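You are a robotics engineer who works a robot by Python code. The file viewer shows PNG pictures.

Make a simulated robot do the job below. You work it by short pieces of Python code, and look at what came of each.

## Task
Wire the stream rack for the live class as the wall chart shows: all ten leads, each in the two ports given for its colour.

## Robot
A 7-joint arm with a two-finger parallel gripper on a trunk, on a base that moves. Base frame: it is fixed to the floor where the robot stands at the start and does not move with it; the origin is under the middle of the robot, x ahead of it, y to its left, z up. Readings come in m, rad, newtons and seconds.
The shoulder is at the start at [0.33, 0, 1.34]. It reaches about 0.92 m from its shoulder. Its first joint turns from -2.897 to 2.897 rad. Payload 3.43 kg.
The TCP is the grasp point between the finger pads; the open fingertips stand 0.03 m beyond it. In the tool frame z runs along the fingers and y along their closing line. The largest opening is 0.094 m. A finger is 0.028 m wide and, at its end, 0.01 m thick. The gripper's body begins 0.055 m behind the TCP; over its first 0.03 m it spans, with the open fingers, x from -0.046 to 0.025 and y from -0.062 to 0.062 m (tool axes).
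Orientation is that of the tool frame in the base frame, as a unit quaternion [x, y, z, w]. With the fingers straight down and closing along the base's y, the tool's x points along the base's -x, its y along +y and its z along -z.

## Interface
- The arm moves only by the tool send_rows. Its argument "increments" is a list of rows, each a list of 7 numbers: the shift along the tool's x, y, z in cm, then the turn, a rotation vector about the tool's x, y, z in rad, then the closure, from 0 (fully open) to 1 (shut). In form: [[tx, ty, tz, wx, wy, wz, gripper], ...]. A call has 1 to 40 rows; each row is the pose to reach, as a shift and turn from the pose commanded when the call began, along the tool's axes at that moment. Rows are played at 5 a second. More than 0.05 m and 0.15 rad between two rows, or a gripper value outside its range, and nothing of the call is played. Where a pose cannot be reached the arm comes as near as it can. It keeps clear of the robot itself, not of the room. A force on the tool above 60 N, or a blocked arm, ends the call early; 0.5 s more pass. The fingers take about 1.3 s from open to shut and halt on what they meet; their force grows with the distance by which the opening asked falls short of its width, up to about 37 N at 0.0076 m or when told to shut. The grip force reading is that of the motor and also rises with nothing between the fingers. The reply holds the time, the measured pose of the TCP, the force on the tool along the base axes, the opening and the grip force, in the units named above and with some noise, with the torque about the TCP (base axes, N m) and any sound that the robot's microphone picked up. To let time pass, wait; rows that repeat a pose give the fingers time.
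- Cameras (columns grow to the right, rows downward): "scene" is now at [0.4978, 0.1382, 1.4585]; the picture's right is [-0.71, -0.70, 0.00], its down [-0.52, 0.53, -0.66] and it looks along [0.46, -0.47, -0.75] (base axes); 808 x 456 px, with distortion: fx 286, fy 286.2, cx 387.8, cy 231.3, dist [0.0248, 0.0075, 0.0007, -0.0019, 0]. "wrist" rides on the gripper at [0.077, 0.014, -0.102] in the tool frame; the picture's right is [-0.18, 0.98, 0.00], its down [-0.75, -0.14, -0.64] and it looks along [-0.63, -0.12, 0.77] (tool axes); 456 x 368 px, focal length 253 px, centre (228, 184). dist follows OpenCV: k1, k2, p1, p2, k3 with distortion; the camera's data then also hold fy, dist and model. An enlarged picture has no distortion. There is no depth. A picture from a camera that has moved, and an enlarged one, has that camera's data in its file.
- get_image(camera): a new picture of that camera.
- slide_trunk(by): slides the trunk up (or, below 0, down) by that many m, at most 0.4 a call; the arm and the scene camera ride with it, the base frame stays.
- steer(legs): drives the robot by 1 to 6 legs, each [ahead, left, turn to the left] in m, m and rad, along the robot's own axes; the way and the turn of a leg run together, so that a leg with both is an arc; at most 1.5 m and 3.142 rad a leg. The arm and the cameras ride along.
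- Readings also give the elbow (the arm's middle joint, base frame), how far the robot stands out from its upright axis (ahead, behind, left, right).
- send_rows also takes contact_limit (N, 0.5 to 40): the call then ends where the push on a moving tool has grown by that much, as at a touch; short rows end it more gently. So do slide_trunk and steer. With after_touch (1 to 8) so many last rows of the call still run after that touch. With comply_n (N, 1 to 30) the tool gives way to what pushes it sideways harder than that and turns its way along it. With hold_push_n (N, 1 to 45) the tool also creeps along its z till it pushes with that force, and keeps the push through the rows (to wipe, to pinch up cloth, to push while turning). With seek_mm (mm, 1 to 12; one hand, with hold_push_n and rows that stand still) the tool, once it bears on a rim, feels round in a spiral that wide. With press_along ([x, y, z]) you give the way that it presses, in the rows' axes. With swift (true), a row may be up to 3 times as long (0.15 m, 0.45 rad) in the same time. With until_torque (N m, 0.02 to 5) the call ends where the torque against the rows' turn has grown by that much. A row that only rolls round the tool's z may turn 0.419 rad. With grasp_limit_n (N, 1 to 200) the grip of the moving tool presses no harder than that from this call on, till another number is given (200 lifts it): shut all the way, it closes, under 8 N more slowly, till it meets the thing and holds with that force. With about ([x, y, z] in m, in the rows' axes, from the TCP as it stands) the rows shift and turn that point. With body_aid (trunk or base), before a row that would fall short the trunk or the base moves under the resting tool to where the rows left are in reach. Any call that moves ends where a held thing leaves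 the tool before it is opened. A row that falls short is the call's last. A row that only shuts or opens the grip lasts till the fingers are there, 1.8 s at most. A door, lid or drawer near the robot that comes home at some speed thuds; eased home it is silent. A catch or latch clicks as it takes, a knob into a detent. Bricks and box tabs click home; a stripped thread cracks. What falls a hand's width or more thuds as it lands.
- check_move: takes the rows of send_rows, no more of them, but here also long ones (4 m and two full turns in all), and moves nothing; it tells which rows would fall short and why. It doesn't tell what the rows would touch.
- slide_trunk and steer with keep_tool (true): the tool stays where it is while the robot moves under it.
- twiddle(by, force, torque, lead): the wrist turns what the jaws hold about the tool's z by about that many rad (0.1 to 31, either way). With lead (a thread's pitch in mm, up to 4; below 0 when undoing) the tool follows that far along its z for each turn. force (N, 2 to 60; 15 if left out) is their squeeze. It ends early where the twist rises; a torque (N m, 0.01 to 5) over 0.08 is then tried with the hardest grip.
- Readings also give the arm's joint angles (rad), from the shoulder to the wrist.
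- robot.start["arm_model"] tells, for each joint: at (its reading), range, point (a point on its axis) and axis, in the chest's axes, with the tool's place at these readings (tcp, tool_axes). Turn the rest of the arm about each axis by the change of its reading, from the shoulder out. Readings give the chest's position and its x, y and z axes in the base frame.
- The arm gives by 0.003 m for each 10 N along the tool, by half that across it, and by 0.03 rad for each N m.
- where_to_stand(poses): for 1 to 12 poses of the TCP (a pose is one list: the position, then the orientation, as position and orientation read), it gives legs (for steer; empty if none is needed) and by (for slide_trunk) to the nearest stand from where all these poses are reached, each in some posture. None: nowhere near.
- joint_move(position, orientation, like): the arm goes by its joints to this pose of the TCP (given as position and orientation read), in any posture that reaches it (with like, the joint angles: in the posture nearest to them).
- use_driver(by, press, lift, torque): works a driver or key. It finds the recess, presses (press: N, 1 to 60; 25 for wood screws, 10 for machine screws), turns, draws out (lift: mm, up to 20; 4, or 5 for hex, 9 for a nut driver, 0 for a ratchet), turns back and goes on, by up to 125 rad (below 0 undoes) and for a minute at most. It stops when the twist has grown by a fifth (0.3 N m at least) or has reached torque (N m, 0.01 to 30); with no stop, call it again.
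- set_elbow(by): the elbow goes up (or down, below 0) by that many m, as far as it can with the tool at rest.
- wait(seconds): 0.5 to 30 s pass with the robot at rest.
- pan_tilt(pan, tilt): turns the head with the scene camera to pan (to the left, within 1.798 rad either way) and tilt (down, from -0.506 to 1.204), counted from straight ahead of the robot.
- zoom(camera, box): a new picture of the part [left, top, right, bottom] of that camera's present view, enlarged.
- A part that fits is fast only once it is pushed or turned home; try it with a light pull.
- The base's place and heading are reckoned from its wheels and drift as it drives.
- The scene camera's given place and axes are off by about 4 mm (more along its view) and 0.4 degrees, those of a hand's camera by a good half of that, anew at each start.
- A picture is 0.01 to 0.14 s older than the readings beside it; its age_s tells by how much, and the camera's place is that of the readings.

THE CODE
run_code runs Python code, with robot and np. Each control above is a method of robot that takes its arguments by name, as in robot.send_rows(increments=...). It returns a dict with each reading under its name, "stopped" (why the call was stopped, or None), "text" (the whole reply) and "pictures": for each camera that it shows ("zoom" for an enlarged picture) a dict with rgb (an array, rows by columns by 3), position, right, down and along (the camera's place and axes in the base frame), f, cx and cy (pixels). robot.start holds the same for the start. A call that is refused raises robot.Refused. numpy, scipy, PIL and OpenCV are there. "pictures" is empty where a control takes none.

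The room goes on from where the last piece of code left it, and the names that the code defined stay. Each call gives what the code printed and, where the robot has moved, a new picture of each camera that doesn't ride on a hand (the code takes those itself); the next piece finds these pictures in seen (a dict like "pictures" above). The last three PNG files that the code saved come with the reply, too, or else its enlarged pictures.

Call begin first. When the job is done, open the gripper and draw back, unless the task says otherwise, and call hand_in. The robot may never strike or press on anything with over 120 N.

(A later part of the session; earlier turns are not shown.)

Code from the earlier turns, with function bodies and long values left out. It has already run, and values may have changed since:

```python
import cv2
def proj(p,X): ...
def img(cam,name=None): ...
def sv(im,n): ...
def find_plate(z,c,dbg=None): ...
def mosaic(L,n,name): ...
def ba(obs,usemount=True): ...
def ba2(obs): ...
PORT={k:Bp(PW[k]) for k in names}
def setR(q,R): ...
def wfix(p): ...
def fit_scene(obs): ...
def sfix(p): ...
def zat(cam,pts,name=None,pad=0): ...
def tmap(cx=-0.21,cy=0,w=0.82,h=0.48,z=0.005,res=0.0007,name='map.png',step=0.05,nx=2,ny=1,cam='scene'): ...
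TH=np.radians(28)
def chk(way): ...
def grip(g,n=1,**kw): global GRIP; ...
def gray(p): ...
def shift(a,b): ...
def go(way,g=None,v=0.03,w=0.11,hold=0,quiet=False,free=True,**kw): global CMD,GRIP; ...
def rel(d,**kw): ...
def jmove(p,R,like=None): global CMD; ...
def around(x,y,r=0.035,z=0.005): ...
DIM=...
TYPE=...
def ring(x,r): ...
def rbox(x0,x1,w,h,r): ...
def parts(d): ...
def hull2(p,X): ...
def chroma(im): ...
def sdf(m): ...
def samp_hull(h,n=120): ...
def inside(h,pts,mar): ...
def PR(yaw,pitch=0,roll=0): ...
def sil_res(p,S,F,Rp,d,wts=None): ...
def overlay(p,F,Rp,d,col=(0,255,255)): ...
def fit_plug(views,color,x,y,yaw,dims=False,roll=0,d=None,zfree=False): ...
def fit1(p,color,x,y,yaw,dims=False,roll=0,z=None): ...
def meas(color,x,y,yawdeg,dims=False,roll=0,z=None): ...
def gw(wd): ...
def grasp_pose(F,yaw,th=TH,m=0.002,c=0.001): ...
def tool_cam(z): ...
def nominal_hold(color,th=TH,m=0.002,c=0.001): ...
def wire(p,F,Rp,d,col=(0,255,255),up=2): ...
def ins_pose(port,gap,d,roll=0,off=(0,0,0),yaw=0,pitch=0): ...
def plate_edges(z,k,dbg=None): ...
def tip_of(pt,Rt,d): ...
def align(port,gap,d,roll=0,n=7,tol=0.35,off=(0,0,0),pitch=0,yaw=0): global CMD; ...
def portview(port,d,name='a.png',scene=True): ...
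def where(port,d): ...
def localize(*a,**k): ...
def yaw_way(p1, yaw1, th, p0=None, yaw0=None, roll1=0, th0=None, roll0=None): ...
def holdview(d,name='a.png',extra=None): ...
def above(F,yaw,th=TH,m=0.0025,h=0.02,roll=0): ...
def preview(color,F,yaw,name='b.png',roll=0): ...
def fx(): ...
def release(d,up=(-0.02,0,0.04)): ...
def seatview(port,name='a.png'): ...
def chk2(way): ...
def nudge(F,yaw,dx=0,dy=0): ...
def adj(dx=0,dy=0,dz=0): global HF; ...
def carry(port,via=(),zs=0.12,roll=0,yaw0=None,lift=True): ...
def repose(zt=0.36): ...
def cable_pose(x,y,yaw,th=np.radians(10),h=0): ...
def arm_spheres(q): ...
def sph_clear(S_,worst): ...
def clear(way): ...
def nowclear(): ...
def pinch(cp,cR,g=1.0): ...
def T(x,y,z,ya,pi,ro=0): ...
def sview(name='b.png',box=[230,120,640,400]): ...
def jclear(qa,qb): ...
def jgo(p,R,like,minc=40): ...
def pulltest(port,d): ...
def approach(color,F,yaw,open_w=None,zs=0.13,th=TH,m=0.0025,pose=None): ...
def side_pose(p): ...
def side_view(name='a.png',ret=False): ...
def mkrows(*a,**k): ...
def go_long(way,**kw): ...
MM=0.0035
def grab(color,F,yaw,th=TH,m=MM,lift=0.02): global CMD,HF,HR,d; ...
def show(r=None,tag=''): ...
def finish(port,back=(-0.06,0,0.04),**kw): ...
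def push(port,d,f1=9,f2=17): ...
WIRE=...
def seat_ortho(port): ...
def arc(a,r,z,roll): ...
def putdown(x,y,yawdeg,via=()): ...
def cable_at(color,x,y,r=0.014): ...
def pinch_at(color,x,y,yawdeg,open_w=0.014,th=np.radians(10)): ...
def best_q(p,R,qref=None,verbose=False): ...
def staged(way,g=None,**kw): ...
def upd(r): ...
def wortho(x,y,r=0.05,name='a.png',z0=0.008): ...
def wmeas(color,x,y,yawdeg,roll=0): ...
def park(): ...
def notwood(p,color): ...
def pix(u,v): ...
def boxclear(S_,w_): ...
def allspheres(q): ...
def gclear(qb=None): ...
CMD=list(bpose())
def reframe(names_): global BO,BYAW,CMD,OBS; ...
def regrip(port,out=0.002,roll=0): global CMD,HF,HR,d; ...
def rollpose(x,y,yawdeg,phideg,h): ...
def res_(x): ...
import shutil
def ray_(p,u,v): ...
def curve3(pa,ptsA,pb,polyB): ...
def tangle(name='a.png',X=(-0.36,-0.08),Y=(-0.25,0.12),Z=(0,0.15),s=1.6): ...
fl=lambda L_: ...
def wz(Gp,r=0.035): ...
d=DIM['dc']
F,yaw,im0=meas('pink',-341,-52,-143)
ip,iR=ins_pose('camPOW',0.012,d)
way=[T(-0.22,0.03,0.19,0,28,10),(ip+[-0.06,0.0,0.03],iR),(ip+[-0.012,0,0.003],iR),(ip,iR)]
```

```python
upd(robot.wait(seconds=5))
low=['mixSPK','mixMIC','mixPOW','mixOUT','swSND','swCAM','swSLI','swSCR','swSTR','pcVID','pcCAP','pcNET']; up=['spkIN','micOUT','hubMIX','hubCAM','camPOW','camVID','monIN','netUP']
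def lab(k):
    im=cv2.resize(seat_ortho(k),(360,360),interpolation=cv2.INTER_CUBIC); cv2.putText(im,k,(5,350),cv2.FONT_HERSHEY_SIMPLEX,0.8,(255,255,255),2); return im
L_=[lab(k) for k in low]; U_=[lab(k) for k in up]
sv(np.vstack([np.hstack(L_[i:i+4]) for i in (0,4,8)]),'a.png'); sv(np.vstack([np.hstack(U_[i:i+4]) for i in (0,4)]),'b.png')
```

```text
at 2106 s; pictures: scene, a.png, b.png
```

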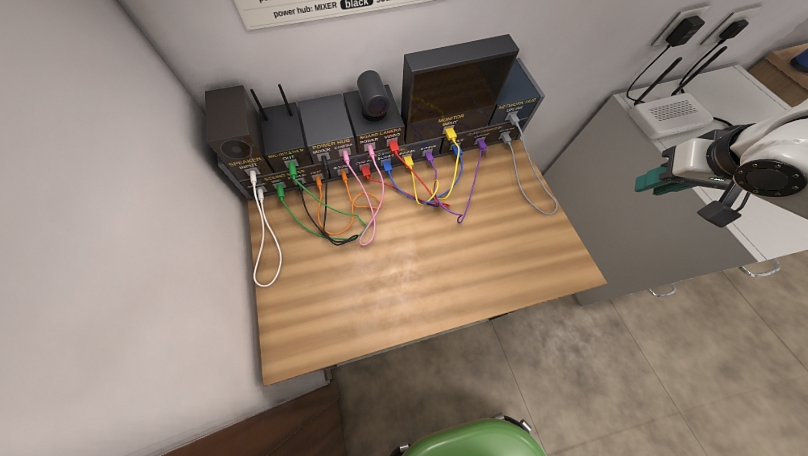

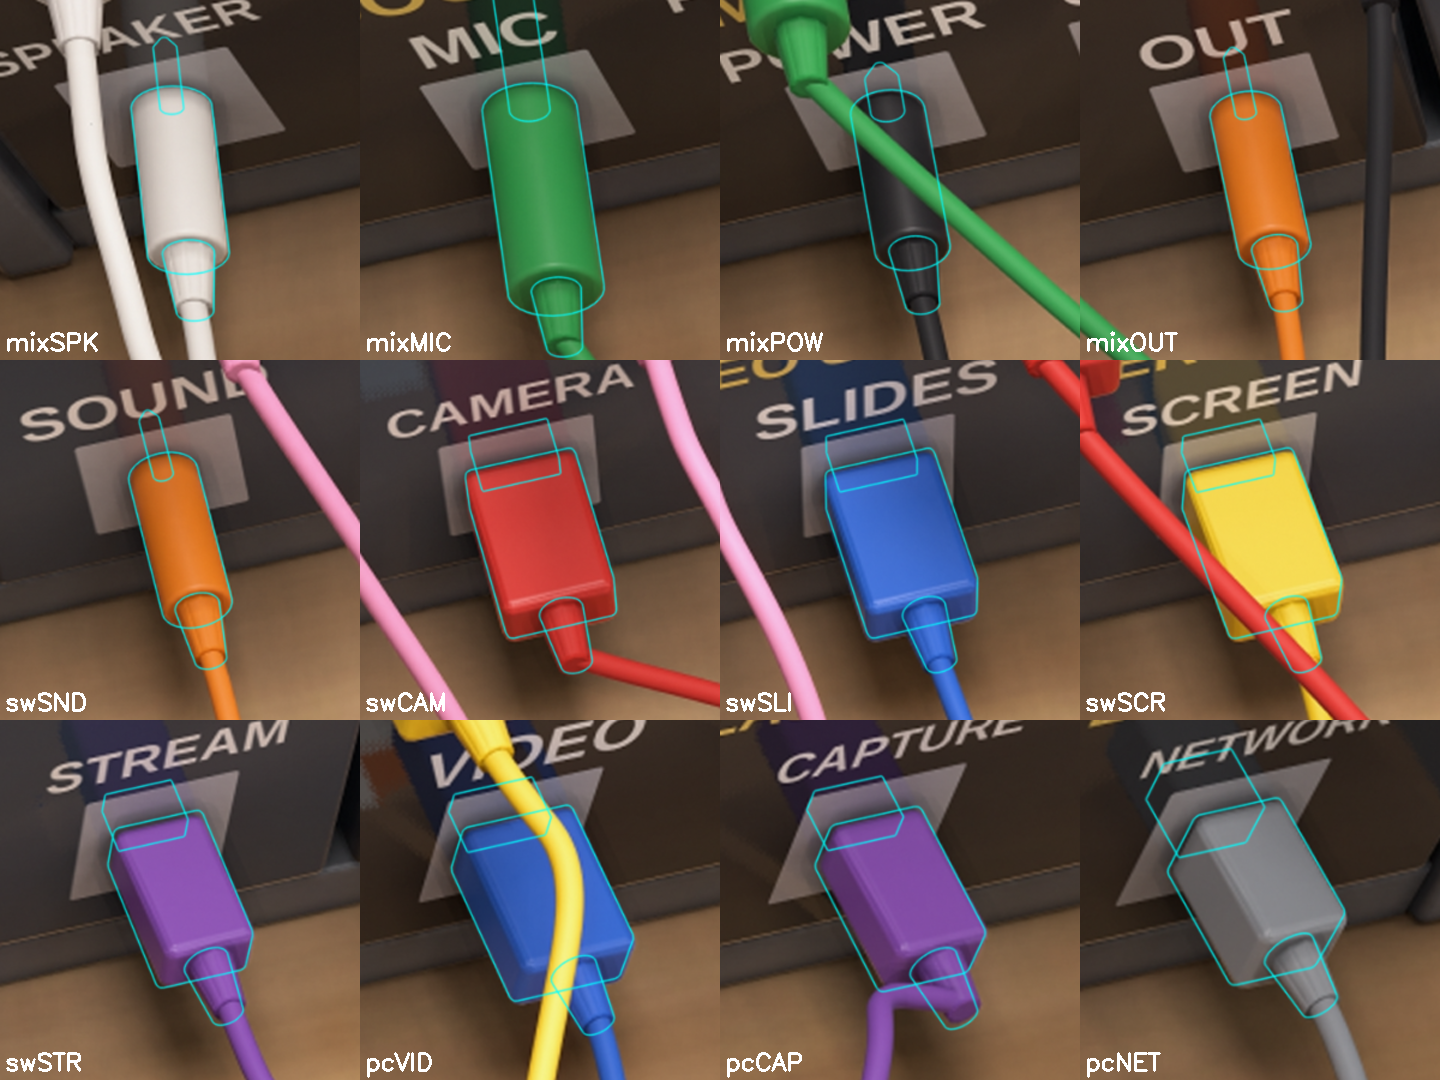

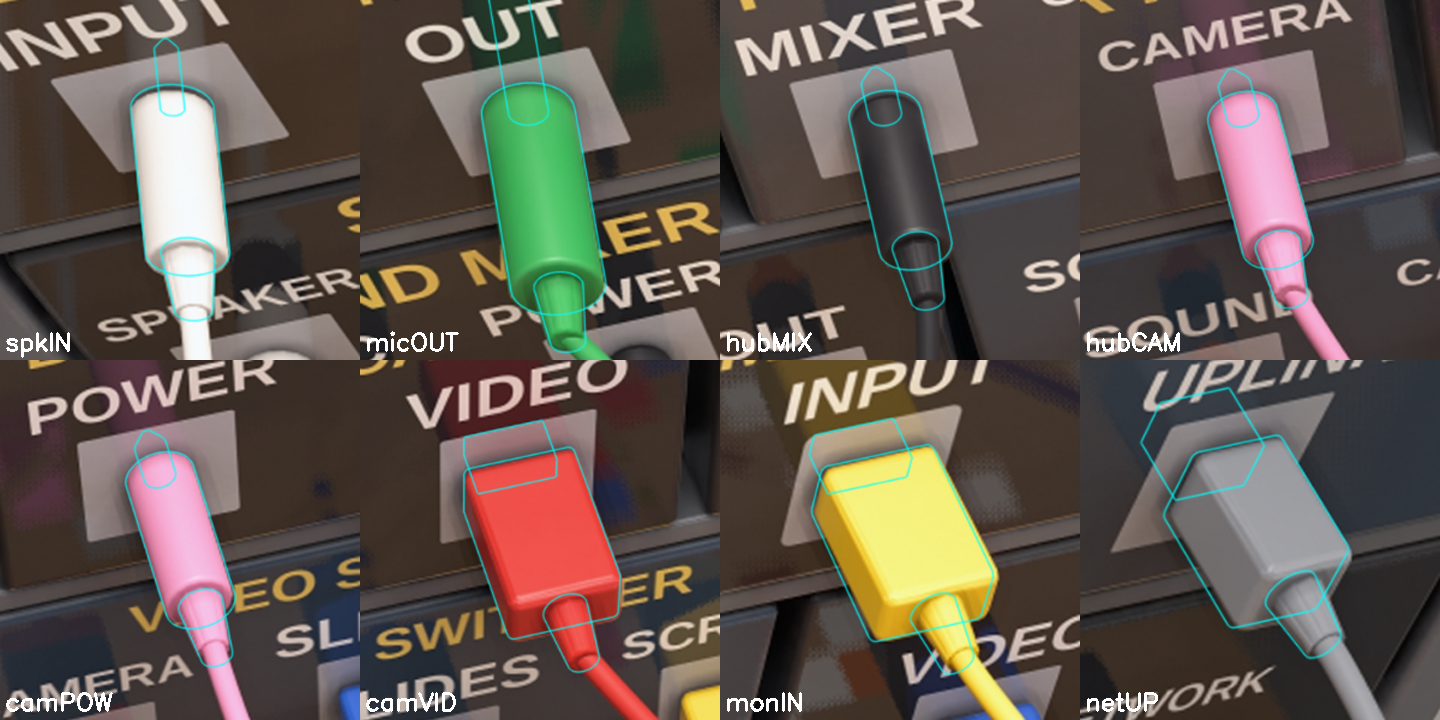

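```python
def close(k,ov=True):
    c=PORT[k]; dd=DIM[TYPE[WIRE[k]]]
    z=zat('scene',[c+[a,b,cc] for a in(-0.042,0.004) for b in(-0.012,0.012) for cc in(-0.01,0.01)])
    im=overlay(z,c,np.eye(3),dd) if ov else z['rgb']; u,v=proj(z,c+[-0.016,0,0]); r_=0.022*z['f']/np.linalg.norm(c-z['position'])
    return cv2.warpAffine(im,np.array([[1,0,-(u-r_*0.6)],[0,1,-(v-r_)]])*(300/r_),(360,600),flags=cv2.INTER_CUBIC)
sv(np.hstack([close('spkIN',0),close('spkIN'),close('mixSPK',0),close('mixSPK')]),'a.png')
```

```text
at 2106 s; pictures: a.png
```

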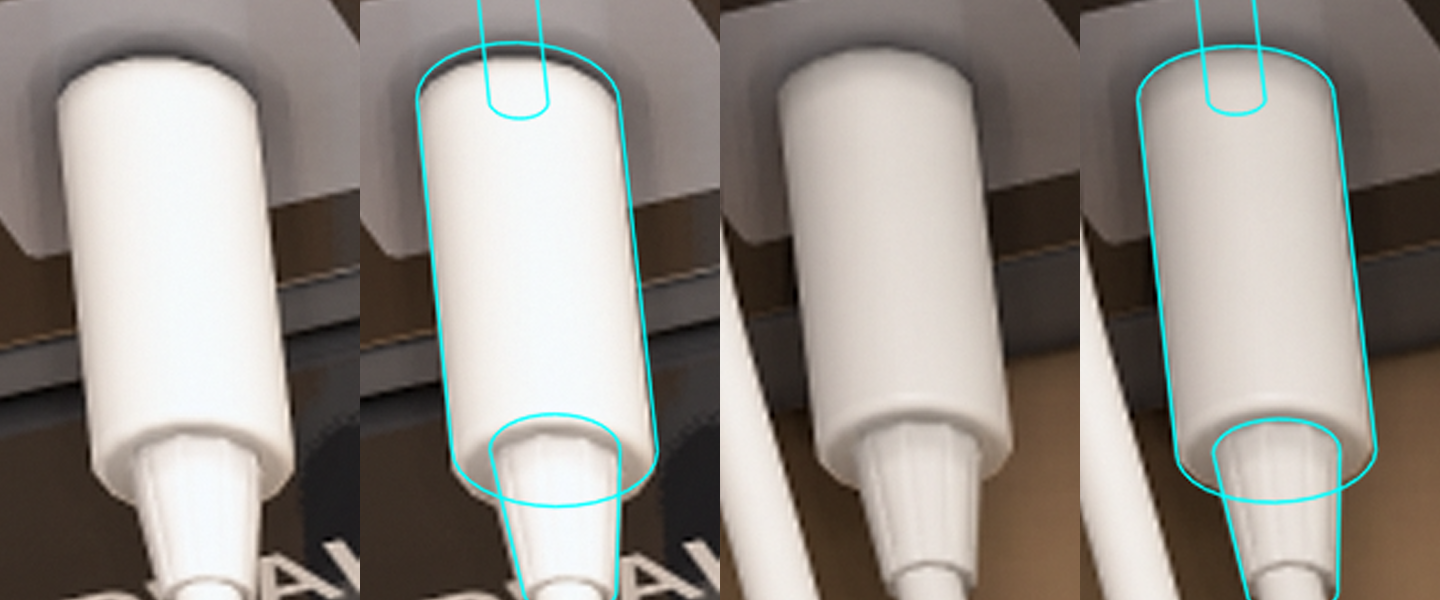

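```python
def rim(k):
    c=PORT[k]
    z=zat('scene',[c+[a,b,cc] for a in(-0.02,0.004) for b in(-0.014,0.014) for cc in(-0.01,0.012)])
    u,v=proj(z,c+[-0.003,0,0.003]); r_=0.014*z['f']/np.linalg.norm(c-z['position'])
    im=cv2.warpAffine(z['rgb'],np.array([[1,0,-(u-r_)],[0,1,-(v-r_*0.75)]])*(144/r_),(288,216),flags=cv2.INTER_CUBIC)
    im=(255*(im/255.)**0.75).astype(np.uint8); cv2.putText(im,k,(3,210),cv2.FONT_HERSHEY_SIMPLEX,0.6,(0,255,255),2); return im
A=[rim(k) for k in low+up]
sv(np.vstack([np.hstack(A[i:i+5]) for i in range(0,20,5)]),'a.png')
```

```text
at 2106 s; pictures: a.png
```

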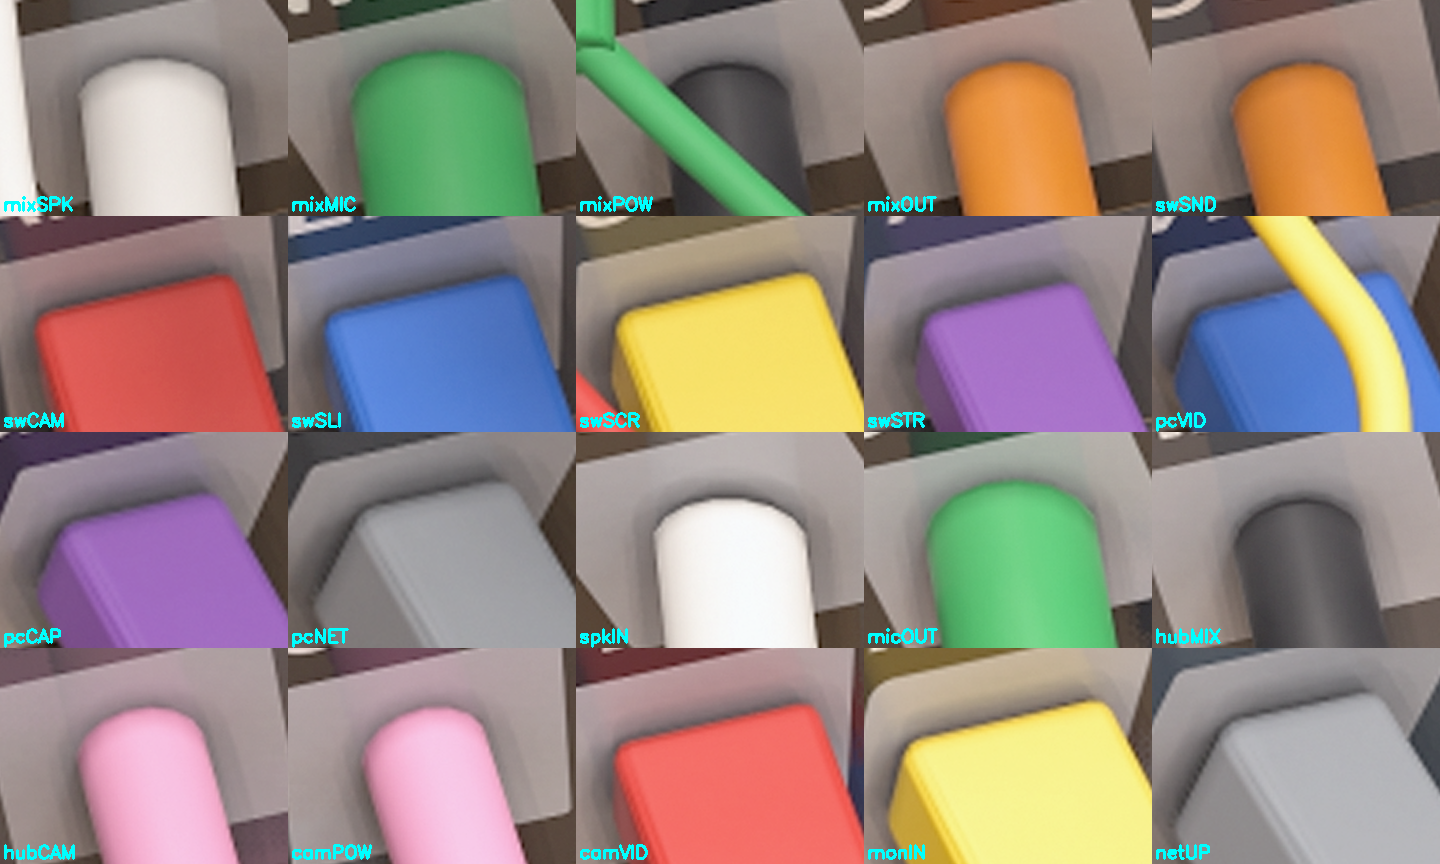

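```python
d=DIM['jack']; HF,HR=nominal_hold('white',TH,MM+0.0005,0.0004); HF=HF+[0,-0.0009,0]; adj(0,0,0.3)
R30=np.radians(28)
ip,iR=ins_pose('spkIN',-(d['Lt']-0.0012),d,R30); up_=ip+iR@[0,0,-0.04]; top=up_+[-0.06,-0.01,0.04]
way=[T(-0.2,-0.1,0.24,0,28,15),T(-0.15,0.15,0.24,0,28,28),(top,iR),(up_,iR),(ip,iR)]
print(np.round(ip,3),chk2(way))
sv(np.zeros((4,4,3),np.uint8),'z.png')
```

```text
chk: every row is in reach {'table': 136, 'wall': 47, 'rack': 32, 'atable': 209, 'awall': 97, 'arack': 68}
[-0.032  0.299  0.131] True
at 2106 s; pictures: scene
```

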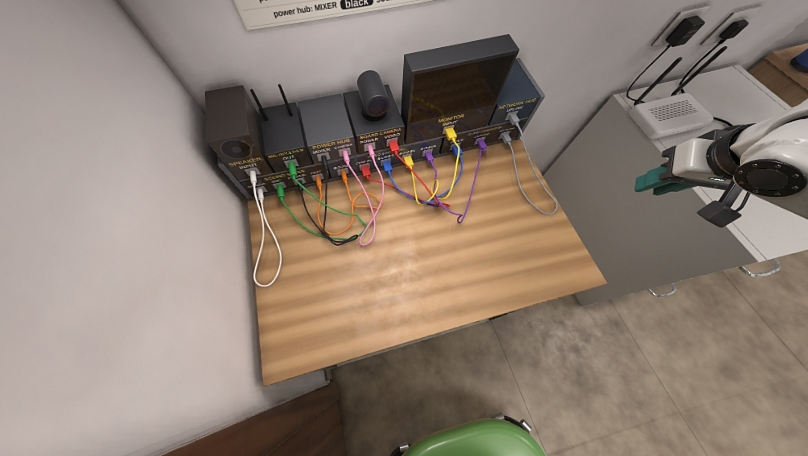

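```python
q=best_q(ip,iR); print(np.round(q,2))
if jgo(*T(-0.16,0.15,0.24,0,28,28),q,minc=40) and chk2([(top,iR),(up_,iR),(ip,iR)]) and staged([(top,iR),(up_,iR)],g=gw(0.023),contact_limit=4):
    for i in range(3):
        pt,Rt,ni=localize(PORT['spkIN']); e=pt-up_; print(np.round(e*1000,2),ni)
        if np.abs(e).max()<0.0006: break
        go((CMD[0]-e*0.9,CMD[1]),v=0.005,hold=2,quiet=True,free=False)
    r=go((CMD[0]+iR@[0,0,0.04],CMD[1]),v=0.004,contact_limit=3,free=False)
    e=where('spkIN',d)
    z=zat('wrist',[PORT['spkIN']+[a,b,c] for a in(-0.05,0.0) for b in(-0.025,0.025) for c in(-0.015,0.02)]); sv(z['rgb'][::-1,::-1],'a.png')
```

```text
[ 0.1   1.02 -1.62  1.26  0.76 -0.8   2.59]
jgo [ 0.75  1.01 -1.77  2.16  0.66 -1.2   2.68] 0.0 {'table': 180, 'wall': 196, 'rack': 94, 'ymin': -485}
 t 2109.6 p [-159.7  150.7  239.3] ypr [-0. 28. 28.] F [ 0.1  0.2 -0.4] w 0.0203 elb [-0.35 -0.26  0.43] q7 1.9 
chk: every row is in reach {'table': 136, 'wall': 47, 'rack': 32, 'atable': 231, 'awall': 102, 'arack': 68}
 t 2118.8 p [-49.2 283.6 160.1] ypr [-0. 28. 28.] F [ 0.3 -0.4 -0.4] w 0.0232 elb [-0.3 -0.1  0.4] q7 1.8 
{'table': 239, 'wall': 128, 'rack': 110}
[ 0.97 -0.57 -0.59] (86, 48)
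[ 0.01 -0.13  0.24] (83, 53)
 t 2122.0 p [-31.9 300.1 130.8] ypr [-0. 28. 28.] F [ 0.1  0.9 -0.2] w 0.0232 elb [-0.3  -0.06  0.39] q7 1.8 
  tip [11.18  0.35  0.33] [ 0.1 28.2 28.2] (72, 43)
at 2122 s; pictures: scene, a.png
```

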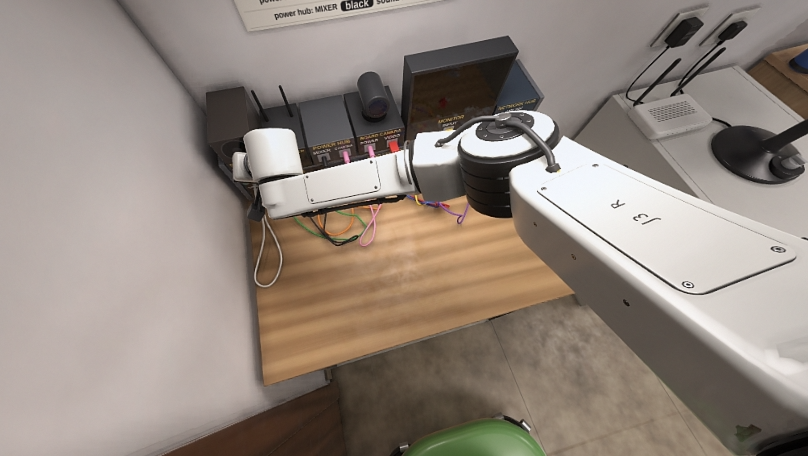

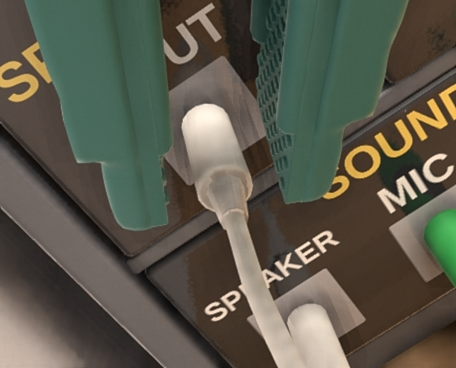

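```python
rel([0.0015,-0.0002,-0.0006],v=0.002,hold=2,free=False,quiet=True)
grip(1.0); print(fx()); e=where('spkIN',d)
r=rel([0.010,0,0],v=0.0006,contact_limit=18,free=False); e=where('spkIN',d); print(fx())
release(d); go((CMD[0]+np.array((-0.06,-0.03,0.04)),CMD[1]),quiet=True); go(T(-0.17,0.12,0.23,0,28,15),quiet=True); park()
sv(np.hstack([close('spkIN',0),close('spkIN'),close('mixSPK',0),close('mixSPK')]),'a.png')
```

```text
t 2123.7 p [-30.3 300.1 129.6] ypr [-0. 28. 28.] F [ 0.  -0.1 -0.2] w 0.0102 elb [-0.3  -0.06  0.39] q7 1.8 
[-0.9615 -0.7665  1.19  ]
  tip [12.48  0.21  0.32] [ 0.  28.1 28.2] (56, 30)
 t 2127.9 p [-29.1 299.6 130. ] ypr [-0. 27. 28.] F [-2.4 -0.6 -0.1] w 0.0102 elb [-0.3  -0.06  0.39] q7 1.7 STOP
  tip [13.16  0.41 -0.23] [ 0.  27.1 27.9] (57, 33)
[-2.1219 -0.2781  0.1   ]
 t 2129.2 p [-28.4 300.4 130. ] ypr [ 0. 28. 28.] F [-1.5 -0.1 -0.5] w 0.0205 elb [-0.3  -0.06  0.39] q7 1.7 
jgo [ 1.83  1.14 -1.73  2.08  0.98 -1.49  1.89] 0.0 {'table': 181, 'wall': 235, 'rack': 104, 'ymin': -478}
 t 2135.8 p [-309.6 -419.3  221. ] ypr [-28.  17.   0.] F [ 0.9 -0.3 -0.8] w 0.0205 elb [-0.67 -0.43  0.58] q7 1.1
at 2136 s; pictures: scene, a.png
```

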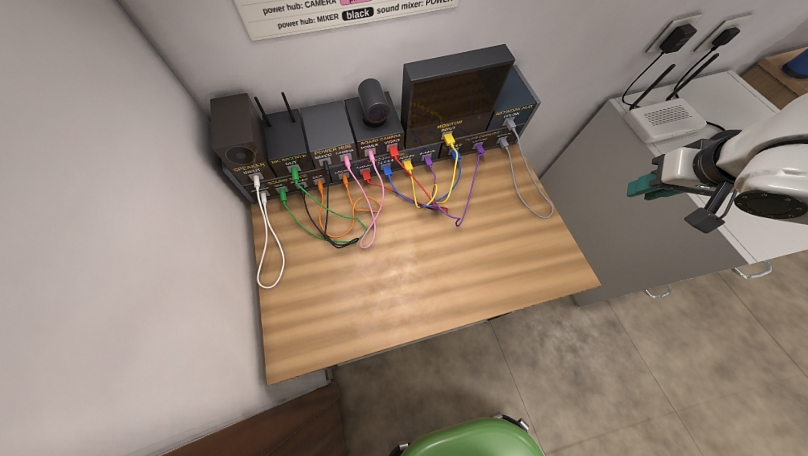

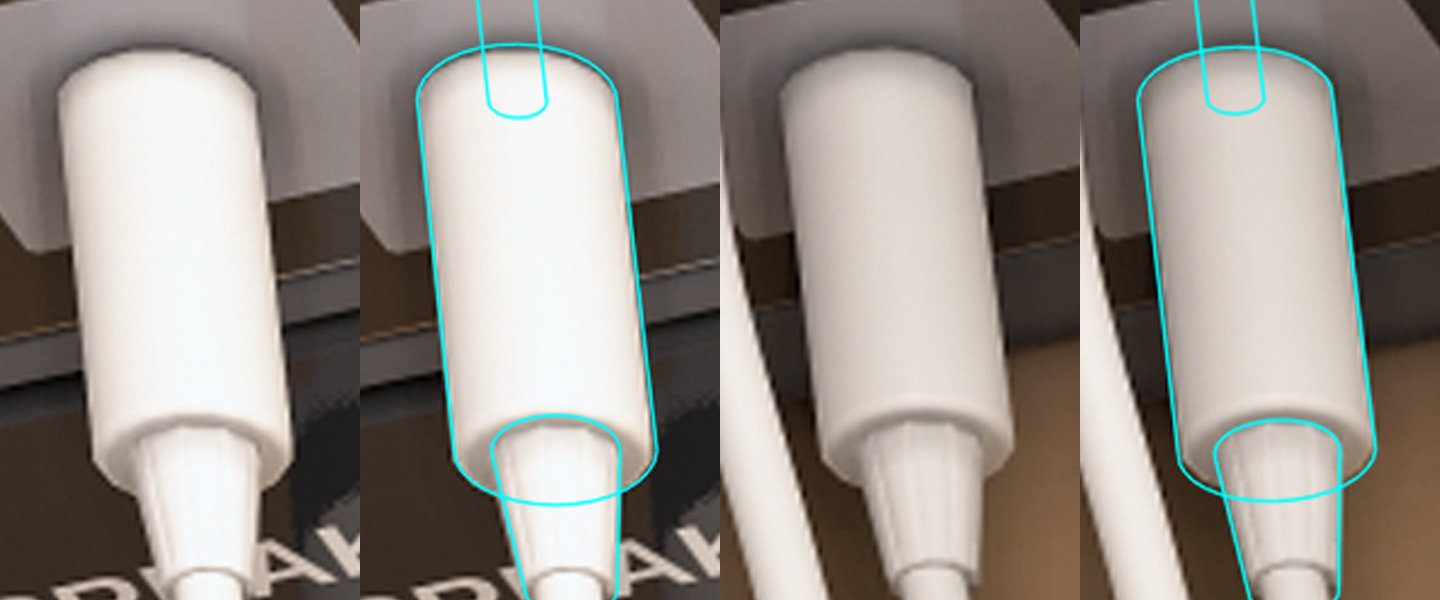

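```python
grip(0.0)
z=zat('scene',[[a,b,c] for a in(-0.06,0) for b in(-0.37,0.35) for c in(0.0,0.15)]); 
za=zat('scene',[[a,b,c] for a in(-0.05,0) for b in(0.0,0.35) for c in(0.01,0.15)]); zb=zat('scene',[[a,b,c] for a in(-0.05,0) for b in(-0.38,0.02) for c in(0.01,0.15)])
sv(np.vstack([cv2.resize(za['rgb'],None,fx=1.4,fy=1.4,interpolation=cv2.INTER_CUBIC),cv2.resize(zb['rgb'],None,fx=1.4,fy=1.4,interpolation=cv2.INTER_CUBIC)[:,:int(808*1.4)+1]]) if za['rgb'].shape==zb['rgb'].shape else za['rgb'],'a.png')
upd(robot.pan_tilt(pan=-0.25,tilt=0.45))
p=robot.zoom(camera='scene',box=[200,20,600,300])['pictures']['zoom']; sv(cv2.resize(p['rgb'],None,fx=1.5,fy=1.5,interpolation=cv2.INTER_CUBIC),'b.png')
```

```text
t 2137.2 p [-309.7 -420.8  219.6] ypr [-29.  17.   0.] F [-0.1 -0.3  0.1] w 0.094 elb [-0.66 -0.43  0.58] q7 1.1
at 2139 s; pictures: scene, a.png, b.png
```

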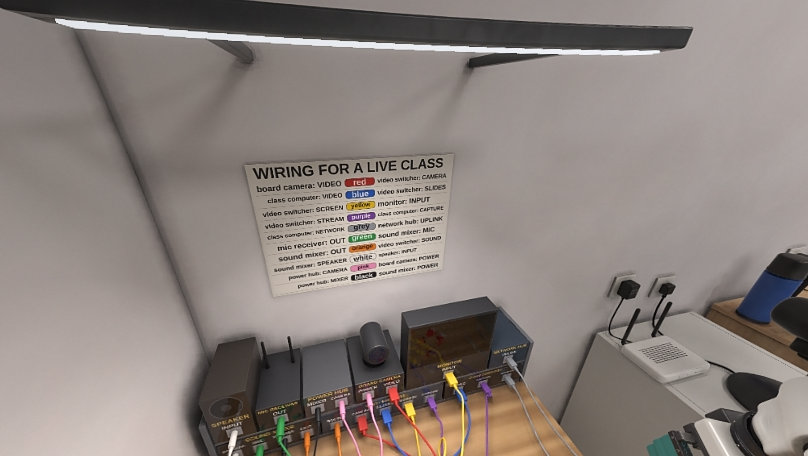

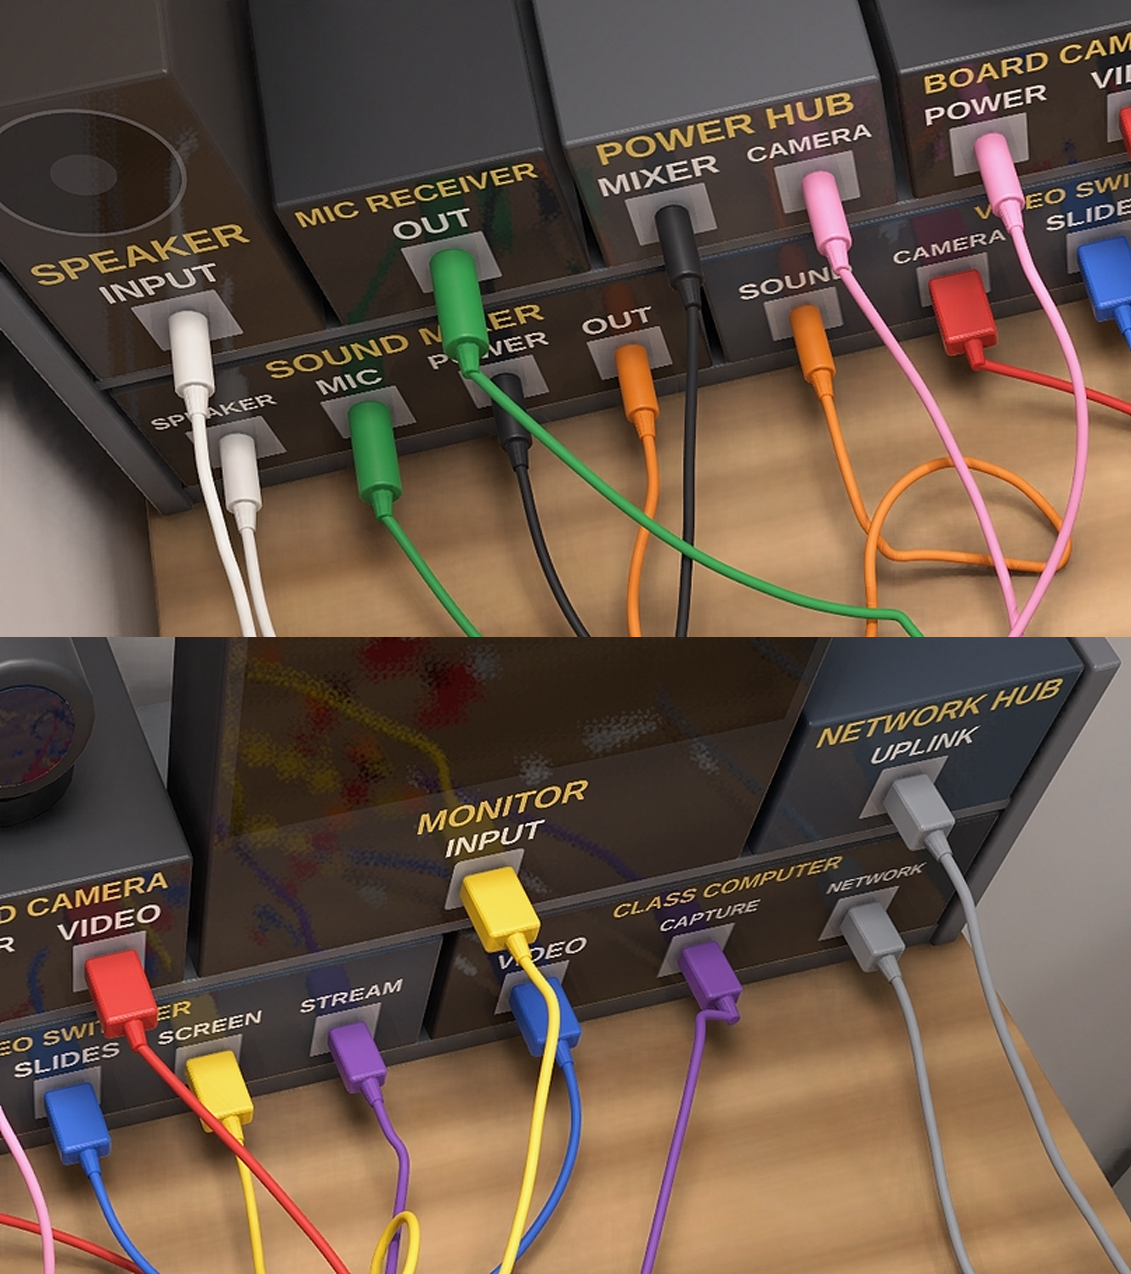

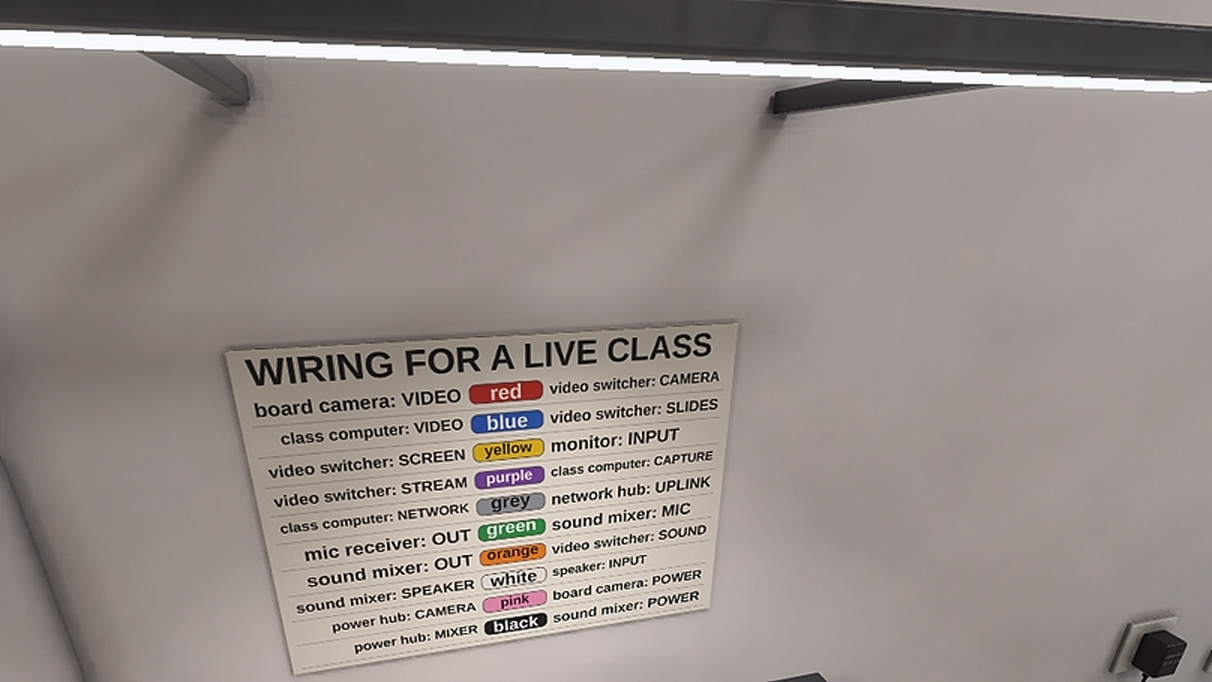

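Request:
hand_in()

```text
Handed in.
```

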